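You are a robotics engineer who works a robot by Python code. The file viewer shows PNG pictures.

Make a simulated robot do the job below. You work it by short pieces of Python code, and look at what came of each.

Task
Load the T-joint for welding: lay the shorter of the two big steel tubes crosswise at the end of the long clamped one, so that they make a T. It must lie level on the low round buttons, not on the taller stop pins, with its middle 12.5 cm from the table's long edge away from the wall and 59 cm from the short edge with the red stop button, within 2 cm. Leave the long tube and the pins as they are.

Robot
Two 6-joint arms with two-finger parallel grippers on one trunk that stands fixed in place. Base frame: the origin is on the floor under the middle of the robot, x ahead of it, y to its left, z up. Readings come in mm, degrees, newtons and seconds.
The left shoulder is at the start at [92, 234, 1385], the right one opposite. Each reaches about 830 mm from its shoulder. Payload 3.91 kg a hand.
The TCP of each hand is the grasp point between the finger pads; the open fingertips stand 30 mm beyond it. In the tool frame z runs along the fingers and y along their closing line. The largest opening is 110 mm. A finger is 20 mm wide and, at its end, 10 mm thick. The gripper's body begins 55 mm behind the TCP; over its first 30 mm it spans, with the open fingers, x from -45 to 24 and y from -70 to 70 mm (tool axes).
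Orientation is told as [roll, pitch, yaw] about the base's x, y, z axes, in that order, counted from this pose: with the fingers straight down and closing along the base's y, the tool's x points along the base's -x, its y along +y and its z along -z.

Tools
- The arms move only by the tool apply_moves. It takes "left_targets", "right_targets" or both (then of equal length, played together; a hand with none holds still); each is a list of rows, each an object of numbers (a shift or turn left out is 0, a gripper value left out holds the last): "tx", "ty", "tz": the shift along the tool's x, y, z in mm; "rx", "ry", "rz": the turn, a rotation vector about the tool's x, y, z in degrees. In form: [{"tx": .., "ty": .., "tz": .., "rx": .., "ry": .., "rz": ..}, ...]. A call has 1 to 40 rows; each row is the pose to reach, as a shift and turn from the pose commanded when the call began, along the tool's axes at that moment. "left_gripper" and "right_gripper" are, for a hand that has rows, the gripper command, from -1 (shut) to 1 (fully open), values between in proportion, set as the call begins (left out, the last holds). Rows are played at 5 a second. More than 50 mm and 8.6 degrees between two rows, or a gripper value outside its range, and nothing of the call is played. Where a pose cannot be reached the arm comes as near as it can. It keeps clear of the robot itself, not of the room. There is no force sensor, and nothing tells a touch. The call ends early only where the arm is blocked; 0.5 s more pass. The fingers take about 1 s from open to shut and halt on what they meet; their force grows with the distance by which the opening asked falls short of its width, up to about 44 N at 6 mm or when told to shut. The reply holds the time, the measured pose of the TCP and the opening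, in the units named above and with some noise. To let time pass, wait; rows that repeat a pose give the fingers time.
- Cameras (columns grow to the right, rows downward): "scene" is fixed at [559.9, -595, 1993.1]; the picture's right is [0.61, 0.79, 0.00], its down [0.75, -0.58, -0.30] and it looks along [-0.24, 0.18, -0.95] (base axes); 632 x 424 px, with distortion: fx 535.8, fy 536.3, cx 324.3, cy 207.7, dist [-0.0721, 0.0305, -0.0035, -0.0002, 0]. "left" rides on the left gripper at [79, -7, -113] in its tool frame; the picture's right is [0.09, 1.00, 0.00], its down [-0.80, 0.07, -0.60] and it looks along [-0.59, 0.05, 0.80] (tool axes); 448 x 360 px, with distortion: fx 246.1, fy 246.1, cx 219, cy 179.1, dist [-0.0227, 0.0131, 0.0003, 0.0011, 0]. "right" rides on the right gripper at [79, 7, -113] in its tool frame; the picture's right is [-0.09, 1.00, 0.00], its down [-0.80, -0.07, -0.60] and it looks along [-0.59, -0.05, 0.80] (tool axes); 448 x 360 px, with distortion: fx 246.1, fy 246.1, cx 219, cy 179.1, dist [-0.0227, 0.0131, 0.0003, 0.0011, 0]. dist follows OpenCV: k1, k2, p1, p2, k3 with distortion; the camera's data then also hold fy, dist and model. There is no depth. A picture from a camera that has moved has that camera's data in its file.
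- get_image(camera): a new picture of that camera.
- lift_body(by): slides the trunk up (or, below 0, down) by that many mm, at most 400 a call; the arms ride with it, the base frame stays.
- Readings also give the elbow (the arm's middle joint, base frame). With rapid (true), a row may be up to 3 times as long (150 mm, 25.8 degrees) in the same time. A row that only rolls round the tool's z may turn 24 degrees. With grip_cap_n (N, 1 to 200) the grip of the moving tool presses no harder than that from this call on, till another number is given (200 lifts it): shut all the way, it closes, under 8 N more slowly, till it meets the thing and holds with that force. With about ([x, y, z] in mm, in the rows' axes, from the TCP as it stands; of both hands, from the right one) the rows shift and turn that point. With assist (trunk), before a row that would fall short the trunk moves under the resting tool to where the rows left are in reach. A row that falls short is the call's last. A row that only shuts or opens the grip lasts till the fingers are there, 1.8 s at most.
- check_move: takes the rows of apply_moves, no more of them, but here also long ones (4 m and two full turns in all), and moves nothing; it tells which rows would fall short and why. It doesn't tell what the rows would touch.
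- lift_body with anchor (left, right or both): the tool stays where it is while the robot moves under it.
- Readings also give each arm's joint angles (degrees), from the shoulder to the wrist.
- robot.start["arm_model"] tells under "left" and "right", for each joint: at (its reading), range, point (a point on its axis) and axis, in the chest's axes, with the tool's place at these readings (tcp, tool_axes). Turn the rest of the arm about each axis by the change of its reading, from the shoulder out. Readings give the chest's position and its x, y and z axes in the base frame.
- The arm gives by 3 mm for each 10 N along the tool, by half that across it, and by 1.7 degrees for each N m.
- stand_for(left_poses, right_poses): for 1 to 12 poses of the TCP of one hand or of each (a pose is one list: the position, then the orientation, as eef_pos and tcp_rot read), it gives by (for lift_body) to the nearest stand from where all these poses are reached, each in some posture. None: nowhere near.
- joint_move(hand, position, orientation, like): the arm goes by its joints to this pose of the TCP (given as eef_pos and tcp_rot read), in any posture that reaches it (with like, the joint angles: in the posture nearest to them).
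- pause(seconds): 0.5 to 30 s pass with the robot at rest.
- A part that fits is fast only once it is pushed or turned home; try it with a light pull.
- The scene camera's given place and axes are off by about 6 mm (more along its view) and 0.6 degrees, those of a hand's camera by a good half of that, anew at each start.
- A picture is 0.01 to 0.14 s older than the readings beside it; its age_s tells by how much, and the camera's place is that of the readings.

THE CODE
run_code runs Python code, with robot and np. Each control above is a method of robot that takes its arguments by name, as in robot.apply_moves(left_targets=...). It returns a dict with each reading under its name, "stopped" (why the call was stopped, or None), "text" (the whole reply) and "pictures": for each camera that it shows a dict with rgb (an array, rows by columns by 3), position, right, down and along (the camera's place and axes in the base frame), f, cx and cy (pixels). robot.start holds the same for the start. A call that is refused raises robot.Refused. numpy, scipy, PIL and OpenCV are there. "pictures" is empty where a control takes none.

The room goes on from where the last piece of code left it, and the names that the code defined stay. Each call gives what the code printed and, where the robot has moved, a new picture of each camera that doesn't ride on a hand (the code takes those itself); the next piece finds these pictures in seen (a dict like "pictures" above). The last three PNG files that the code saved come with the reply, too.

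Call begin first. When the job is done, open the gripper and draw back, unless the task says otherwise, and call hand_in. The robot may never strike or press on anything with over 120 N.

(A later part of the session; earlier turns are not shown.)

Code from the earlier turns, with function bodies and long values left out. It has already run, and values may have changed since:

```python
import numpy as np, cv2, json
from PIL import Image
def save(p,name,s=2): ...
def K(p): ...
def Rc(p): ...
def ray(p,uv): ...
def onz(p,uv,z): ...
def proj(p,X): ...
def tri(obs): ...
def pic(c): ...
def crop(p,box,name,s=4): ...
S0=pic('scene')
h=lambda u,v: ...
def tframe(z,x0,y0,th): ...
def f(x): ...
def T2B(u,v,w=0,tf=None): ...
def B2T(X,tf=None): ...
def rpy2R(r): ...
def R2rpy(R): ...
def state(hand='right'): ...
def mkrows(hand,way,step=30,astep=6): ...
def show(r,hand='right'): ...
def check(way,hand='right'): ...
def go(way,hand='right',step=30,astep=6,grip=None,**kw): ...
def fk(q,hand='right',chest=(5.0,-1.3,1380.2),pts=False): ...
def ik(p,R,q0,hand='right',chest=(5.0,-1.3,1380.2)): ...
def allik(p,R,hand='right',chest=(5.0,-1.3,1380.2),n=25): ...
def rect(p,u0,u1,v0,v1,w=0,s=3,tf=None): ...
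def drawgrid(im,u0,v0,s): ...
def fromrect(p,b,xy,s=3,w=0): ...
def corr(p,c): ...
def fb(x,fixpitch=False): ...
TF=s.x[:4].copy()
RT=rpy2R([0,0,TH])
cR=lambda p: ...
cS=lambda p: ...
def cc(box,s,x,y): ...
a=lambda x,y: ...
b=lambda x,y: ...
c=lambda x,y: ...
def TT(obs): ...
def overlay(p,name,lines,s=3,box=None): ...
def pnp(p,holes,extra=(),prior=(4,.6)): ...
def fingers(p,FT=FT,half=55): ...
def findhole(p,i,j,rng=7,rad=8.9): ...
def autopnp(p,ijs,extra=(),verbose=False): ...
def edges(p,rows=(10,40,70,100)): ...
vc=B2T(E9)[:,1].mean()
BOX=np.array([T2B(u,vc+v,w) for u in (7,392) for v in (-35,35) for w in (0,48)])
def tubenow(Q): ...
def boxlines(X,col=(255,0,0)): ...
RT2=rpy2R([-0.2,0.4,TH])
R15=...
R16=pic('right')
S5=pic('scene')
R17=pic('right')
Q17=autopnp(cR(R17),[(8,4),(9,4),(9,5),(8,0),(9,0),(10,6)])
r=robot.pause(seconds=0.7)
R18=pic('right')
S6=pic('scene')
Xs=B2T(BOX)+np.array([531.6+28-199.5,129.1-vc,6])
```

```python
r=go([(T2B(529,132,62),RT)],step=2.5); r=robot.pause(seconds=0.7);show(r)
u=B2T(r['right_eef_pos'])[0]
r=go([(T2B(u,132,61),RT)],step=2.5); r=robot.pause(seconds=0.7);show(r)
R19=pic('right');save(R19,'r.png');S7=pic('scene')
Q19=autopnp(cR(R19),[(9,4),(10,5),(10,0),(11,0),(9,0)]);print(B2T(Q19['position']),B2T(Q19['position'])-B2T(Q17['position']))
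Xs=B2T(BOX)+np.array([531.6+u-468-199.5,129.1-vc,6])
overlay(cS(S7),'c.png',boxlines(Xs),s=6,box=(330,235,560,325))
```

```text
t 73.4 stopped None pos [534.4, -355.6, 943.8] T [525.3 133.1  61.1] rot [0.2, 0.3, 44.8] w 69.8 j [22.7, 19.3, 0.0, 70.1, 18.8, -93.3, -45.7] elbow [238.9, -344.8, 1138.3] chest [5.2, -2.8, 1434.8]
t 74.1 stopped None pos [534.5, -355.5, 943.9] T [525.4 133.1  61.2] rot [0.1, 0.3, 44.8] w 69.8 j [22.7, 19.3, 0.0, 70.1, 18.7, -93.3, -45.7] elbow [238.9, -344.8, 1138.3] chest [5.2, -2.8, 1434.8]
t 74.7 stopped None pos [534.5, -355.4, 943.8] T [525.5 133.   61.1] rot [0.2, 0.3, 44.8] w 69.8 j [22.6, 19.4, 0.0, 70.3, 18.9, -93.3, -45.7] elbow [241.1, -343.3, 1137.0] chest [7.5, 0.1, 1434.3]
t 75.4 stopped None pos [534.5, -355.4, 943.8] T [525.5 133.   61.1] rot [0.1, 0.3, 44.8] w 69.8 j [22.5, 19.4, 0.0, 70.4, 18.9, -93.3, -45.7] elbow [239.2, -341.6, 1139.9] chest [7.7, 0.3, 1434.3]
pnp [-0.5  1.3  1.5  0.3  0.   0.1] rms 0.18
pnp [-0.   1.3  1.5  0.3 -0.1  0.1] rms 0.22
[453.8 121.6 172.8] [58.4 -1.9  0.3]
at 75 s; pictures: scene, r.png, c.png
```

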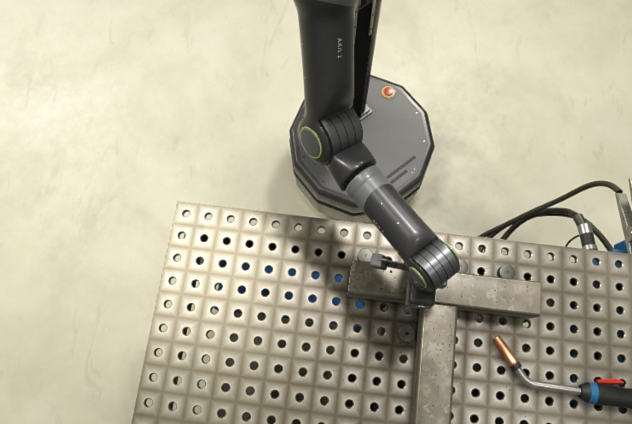

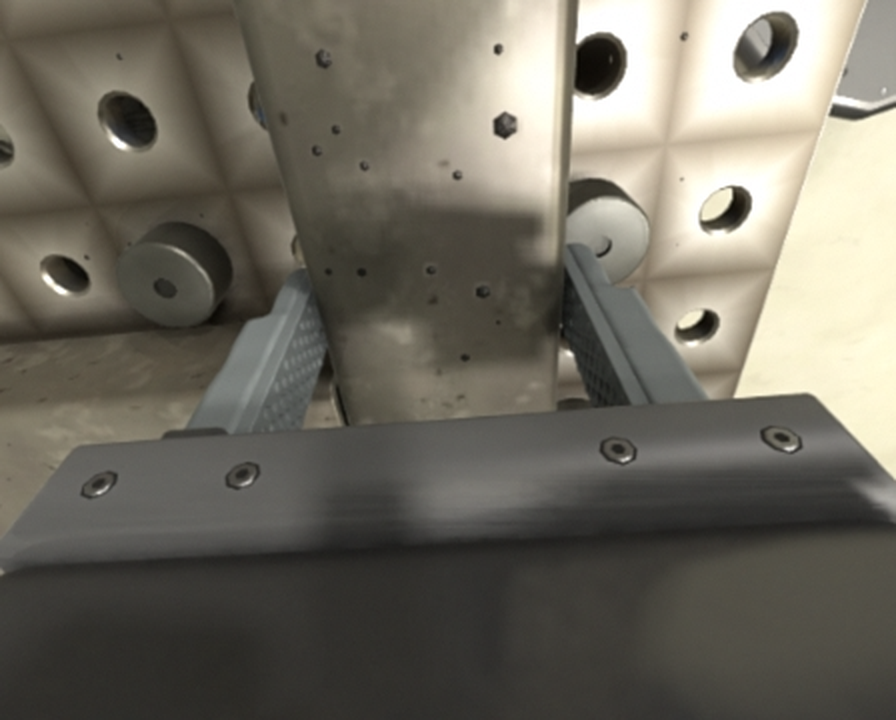

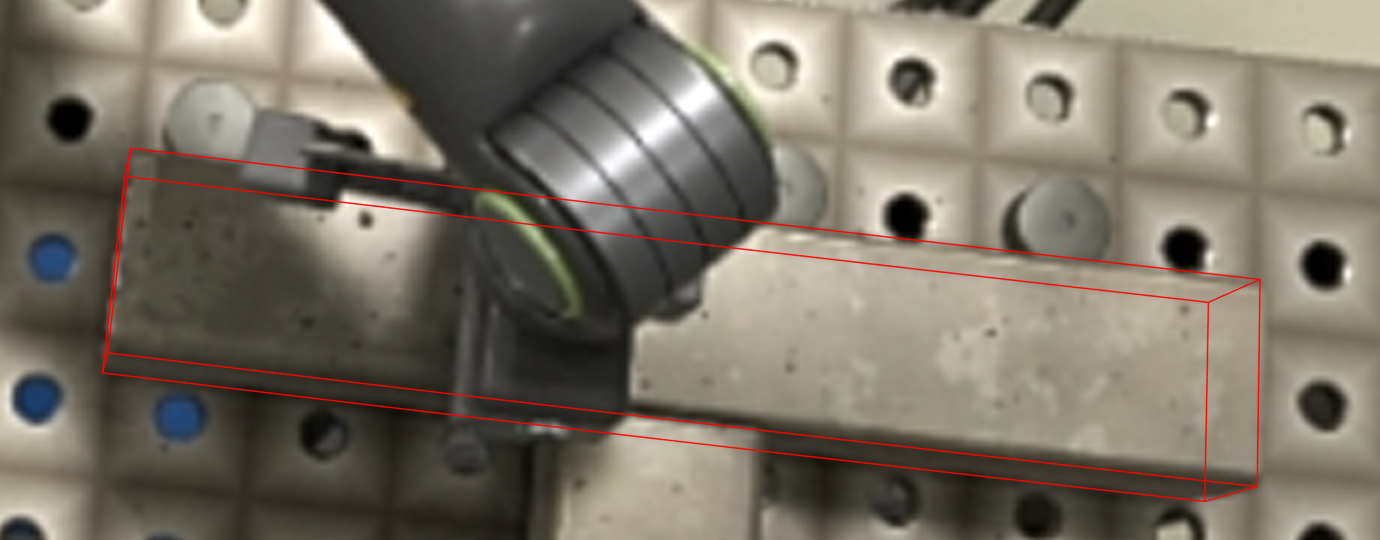

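```python
r=go([(T2B(u,132.5,61),RT)],grip=0.8); r=robot.pause(seconds=0.8);show(r)
r=go([(T2B(u,132.5,150),RT)],step=10); robot.pause(seconds=0.6); R20=pic('right');save(R20,'r1.png')
r=go([(T2B(330,125,150),RT)],step=25,grip=1); robot.pause(seconds=0.6); R21=pic('right');save(R21,'r2.png')
r=go([(T2B(220,110,240),RT)],step=25); robot.pause(seconds=0.6)
S8=pic('scene');L3=pic('left')
im=Image.fromarray(L3['rgb']).crop((40,0,240,130)).rotate(180).resize((1200,780),Image.BICUBIC); 
a=np.array(im).astype(float); a=255*(a/255)**0.7; Image.fromarray(a.astype(np.uint8)).save('b.png')
```

```text
t 76.5 stopped None pos [534.4, -355.1, 945.1] T [525.6 132.7  62.4] rot [0.2, 0.3, 44.8] w 98.5 j [22.6, 19.5, 0.0, 70.3, 19.1, -93.4, -45.7] elbow [239.2, -341.6, 1139.9] chest [7.5, 0.5, 1434.3]
t 77.3 stopped None pos [534.5, -355.2, 945.2] T [525.6 132.9  62.5] rot [0.2, 0.3, 44.8] w 98.5 j [22.6, 19.5, 0.0, 70.4, 19.0, -93.4, -45.7] elbow [239.2, -341.6, 1139.9] chest [7.5, 0.6, 1434.3]
t 79.6 stopped None pos [533.2, -353.4, 1032.6] T [526.  130.7 149.9] rot [0.2, 0.3, 44.8] w 98.5 j [24.3, 23.4, 0.0, 84.3, 23.7, -108.3, -41.0] elbow [247.6, -361.5, 1151.9] chest [7.5, 0.5, 1434.3]
t 82.3 stopped None pos [388.9, -489.0, 1034.1] T [328.1 124.6 151.4] rot [0.3, -0.1, 44.8] w 109.7 j [-1.0, 51.2, 0.0, 99.0, 51.7, -94.5, -38.0] elbow [92.2, -507.0, 1209.6] chest [5.7, -1.0, 1434.8]
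t 84.7 stopped None pos [304.7, -554.1, 1120.5] T [222.5 111.1 237.8] rot [0.3, -0.2, 44.9] w 109.7 j [-34.5, 97.1, 0.0, 107.7, 88.3, -55.3, -33.3] elbow [60.6, -583.4, 1477.2] chest [5.5, -1.3, 1434.8]
at 85 s; pictures: scene, r1.png, r2.png, b.png
```

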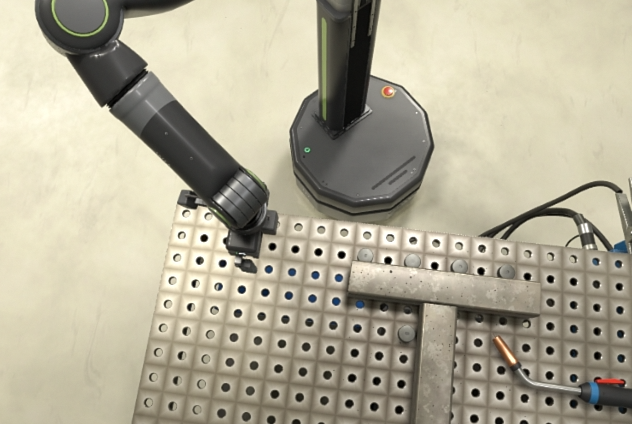

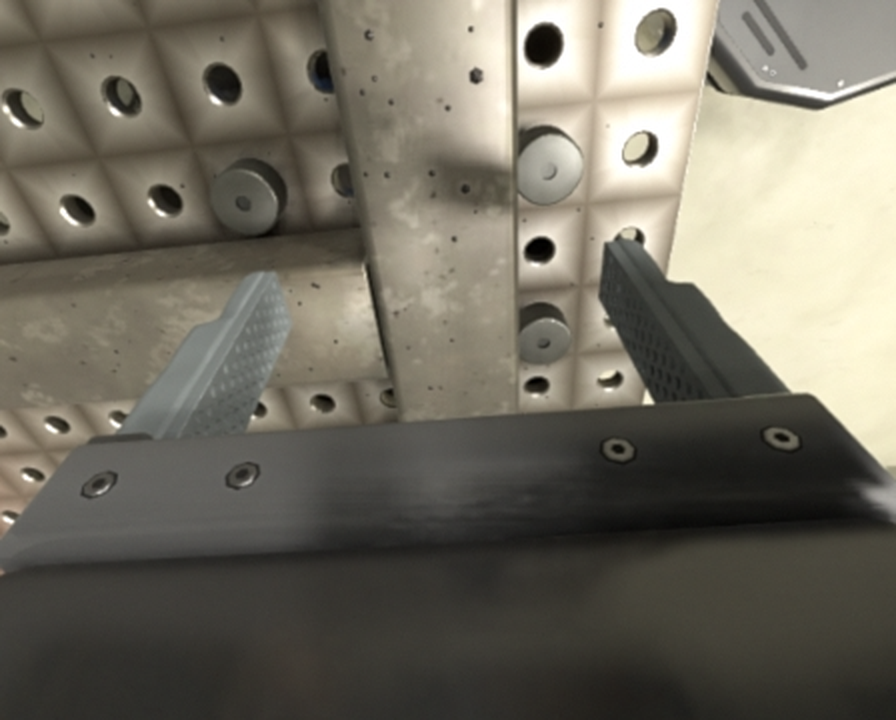

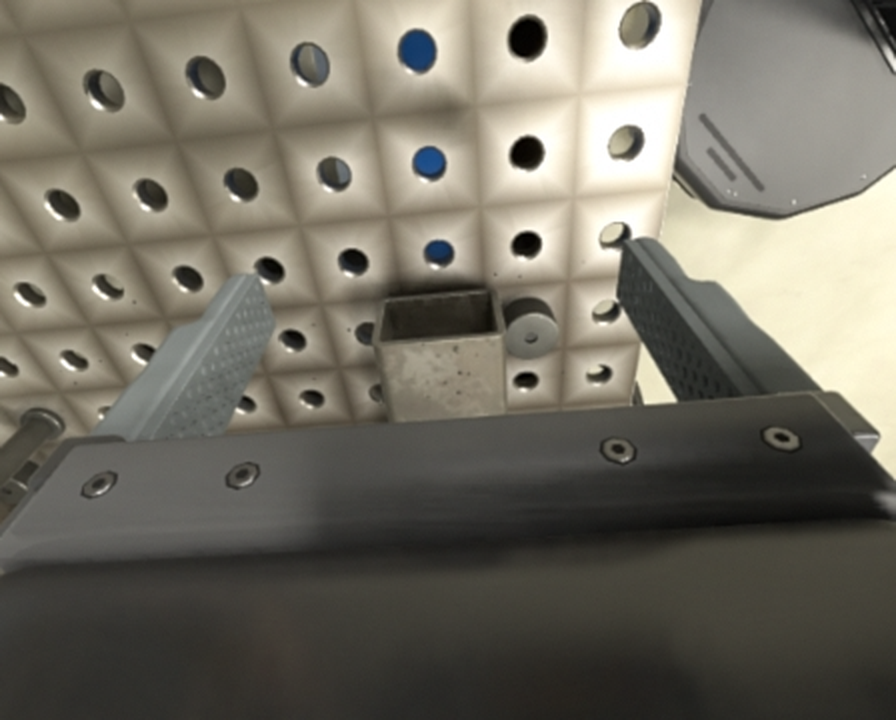

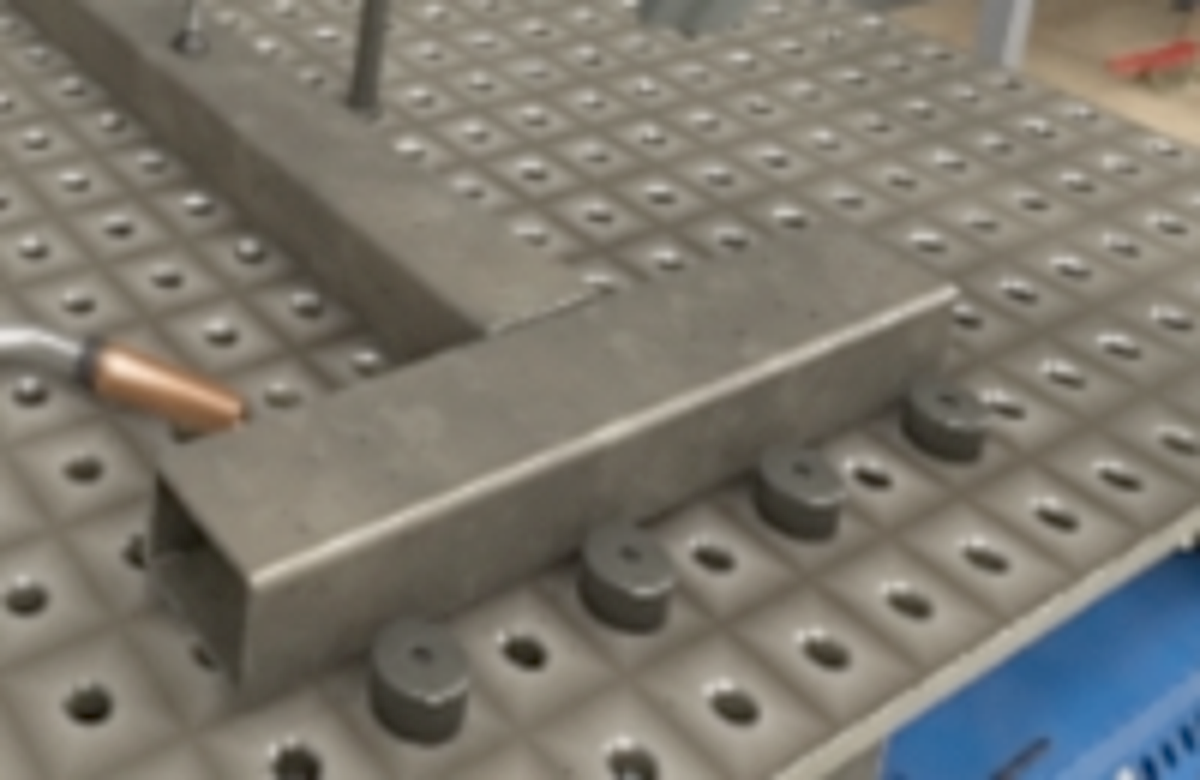

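```python
Q21=autopnp(cR(R21),[(5,2),(6,2),(7,2),(6,1),(7,1),(6,4),(7,3),(8,4),(6,0),(9,0)])
print('near end top',B2T(onz(Q21,[h(373,344),h(503,334)],TF[0]+54)).ravel(),'bottom',B2T(onz(Q21,[h(383,297),h(495,287)],TF[0]+6)).ravel())
Xs=B2T(BOX)+np.array([589-199.5,128.5-vc,6])
overlay(cS(S8),'c.png',boxlines(Xs),s=6,box=(330,235,560,345))
d=np.abs(S8['rgb'].astype(int)-S0['rgb'].astype(int)).max(2)
Image.fromarray(np.clip(d*3,0,255).astype(np.uint8)).resize((1264,848)).save('d.png')
```

```text
pnp [-2.1  0.5  1.6  0.1  0.3  0.2] rms 0.3
pnp [-2.1  0.5  1.4  0.1  0.3  0.2] rms 0.27
near end top [396.2 161.8  54.  397.4  95.   54. ] bottom [396.1 160.2   6.  396.6  93.9   6. ]
at 85 s; pictures: c.png, d.png
```

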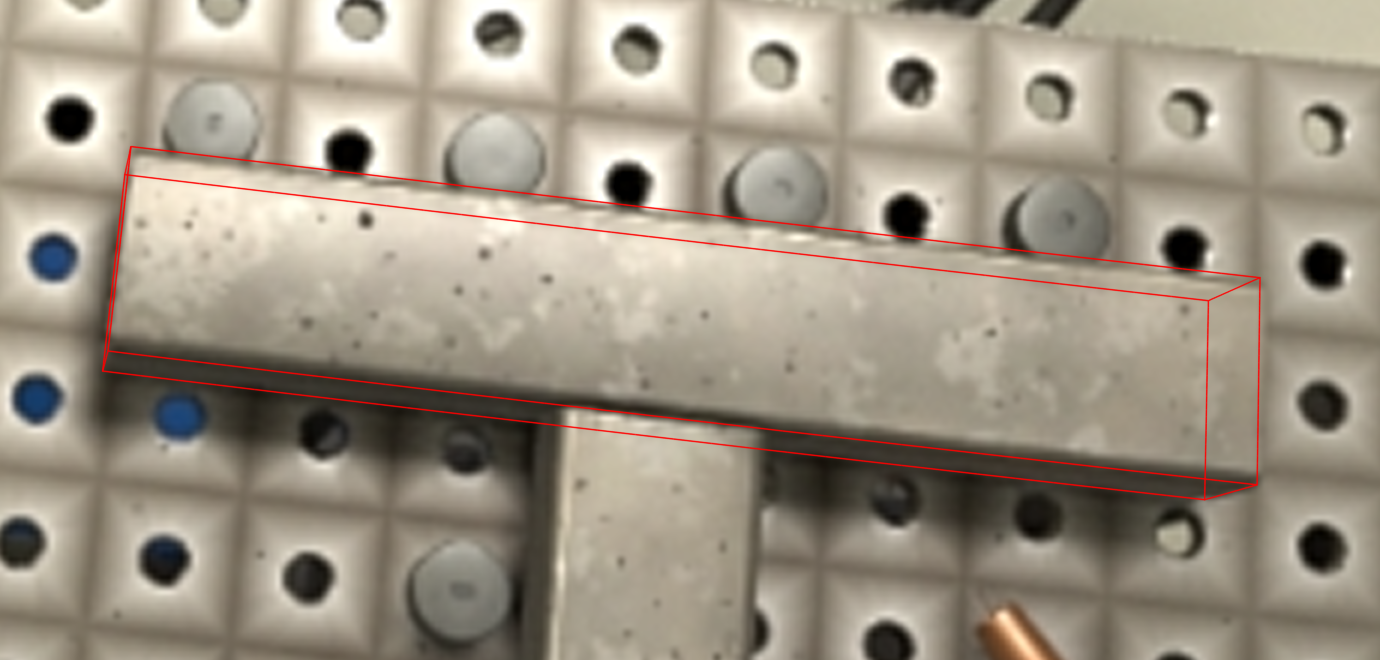

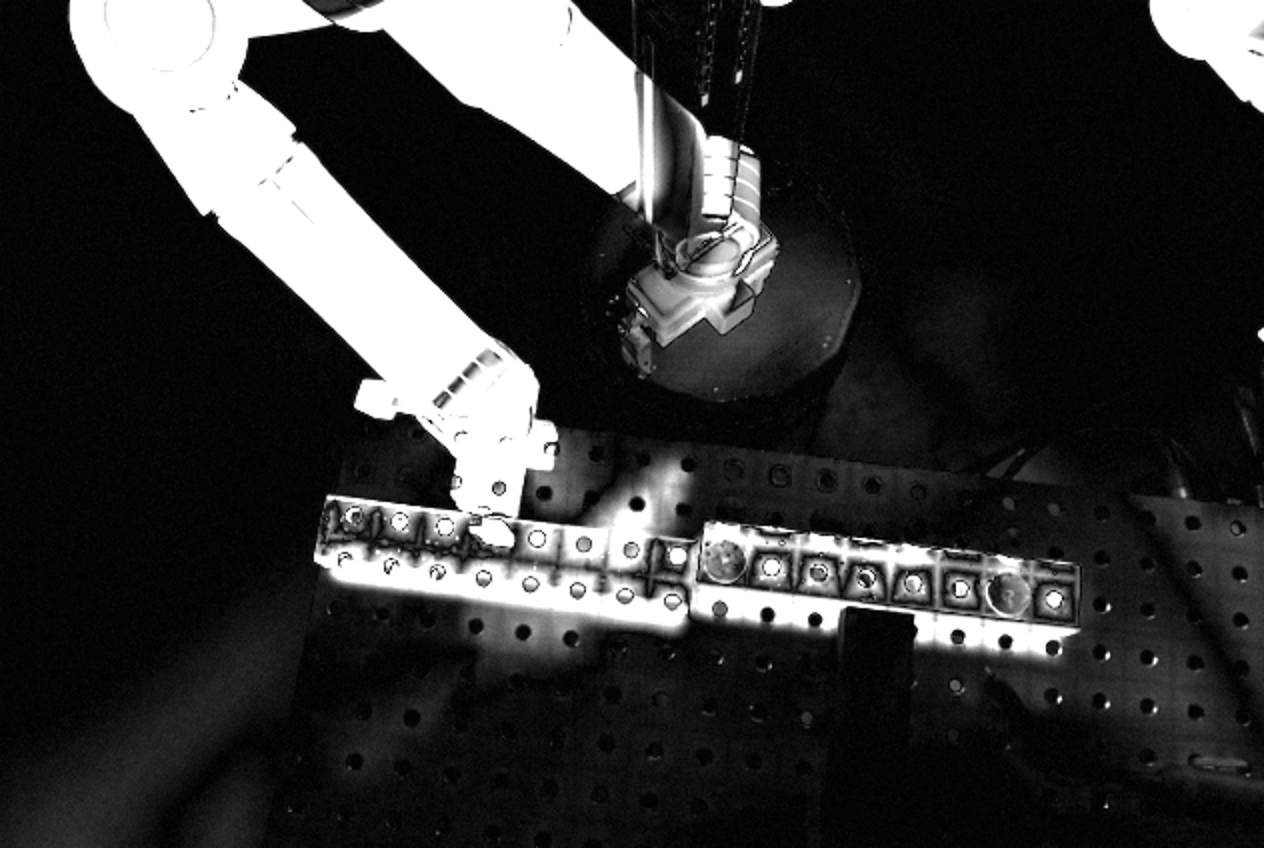

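Request:
hand_in()

```text
Handed in.
```

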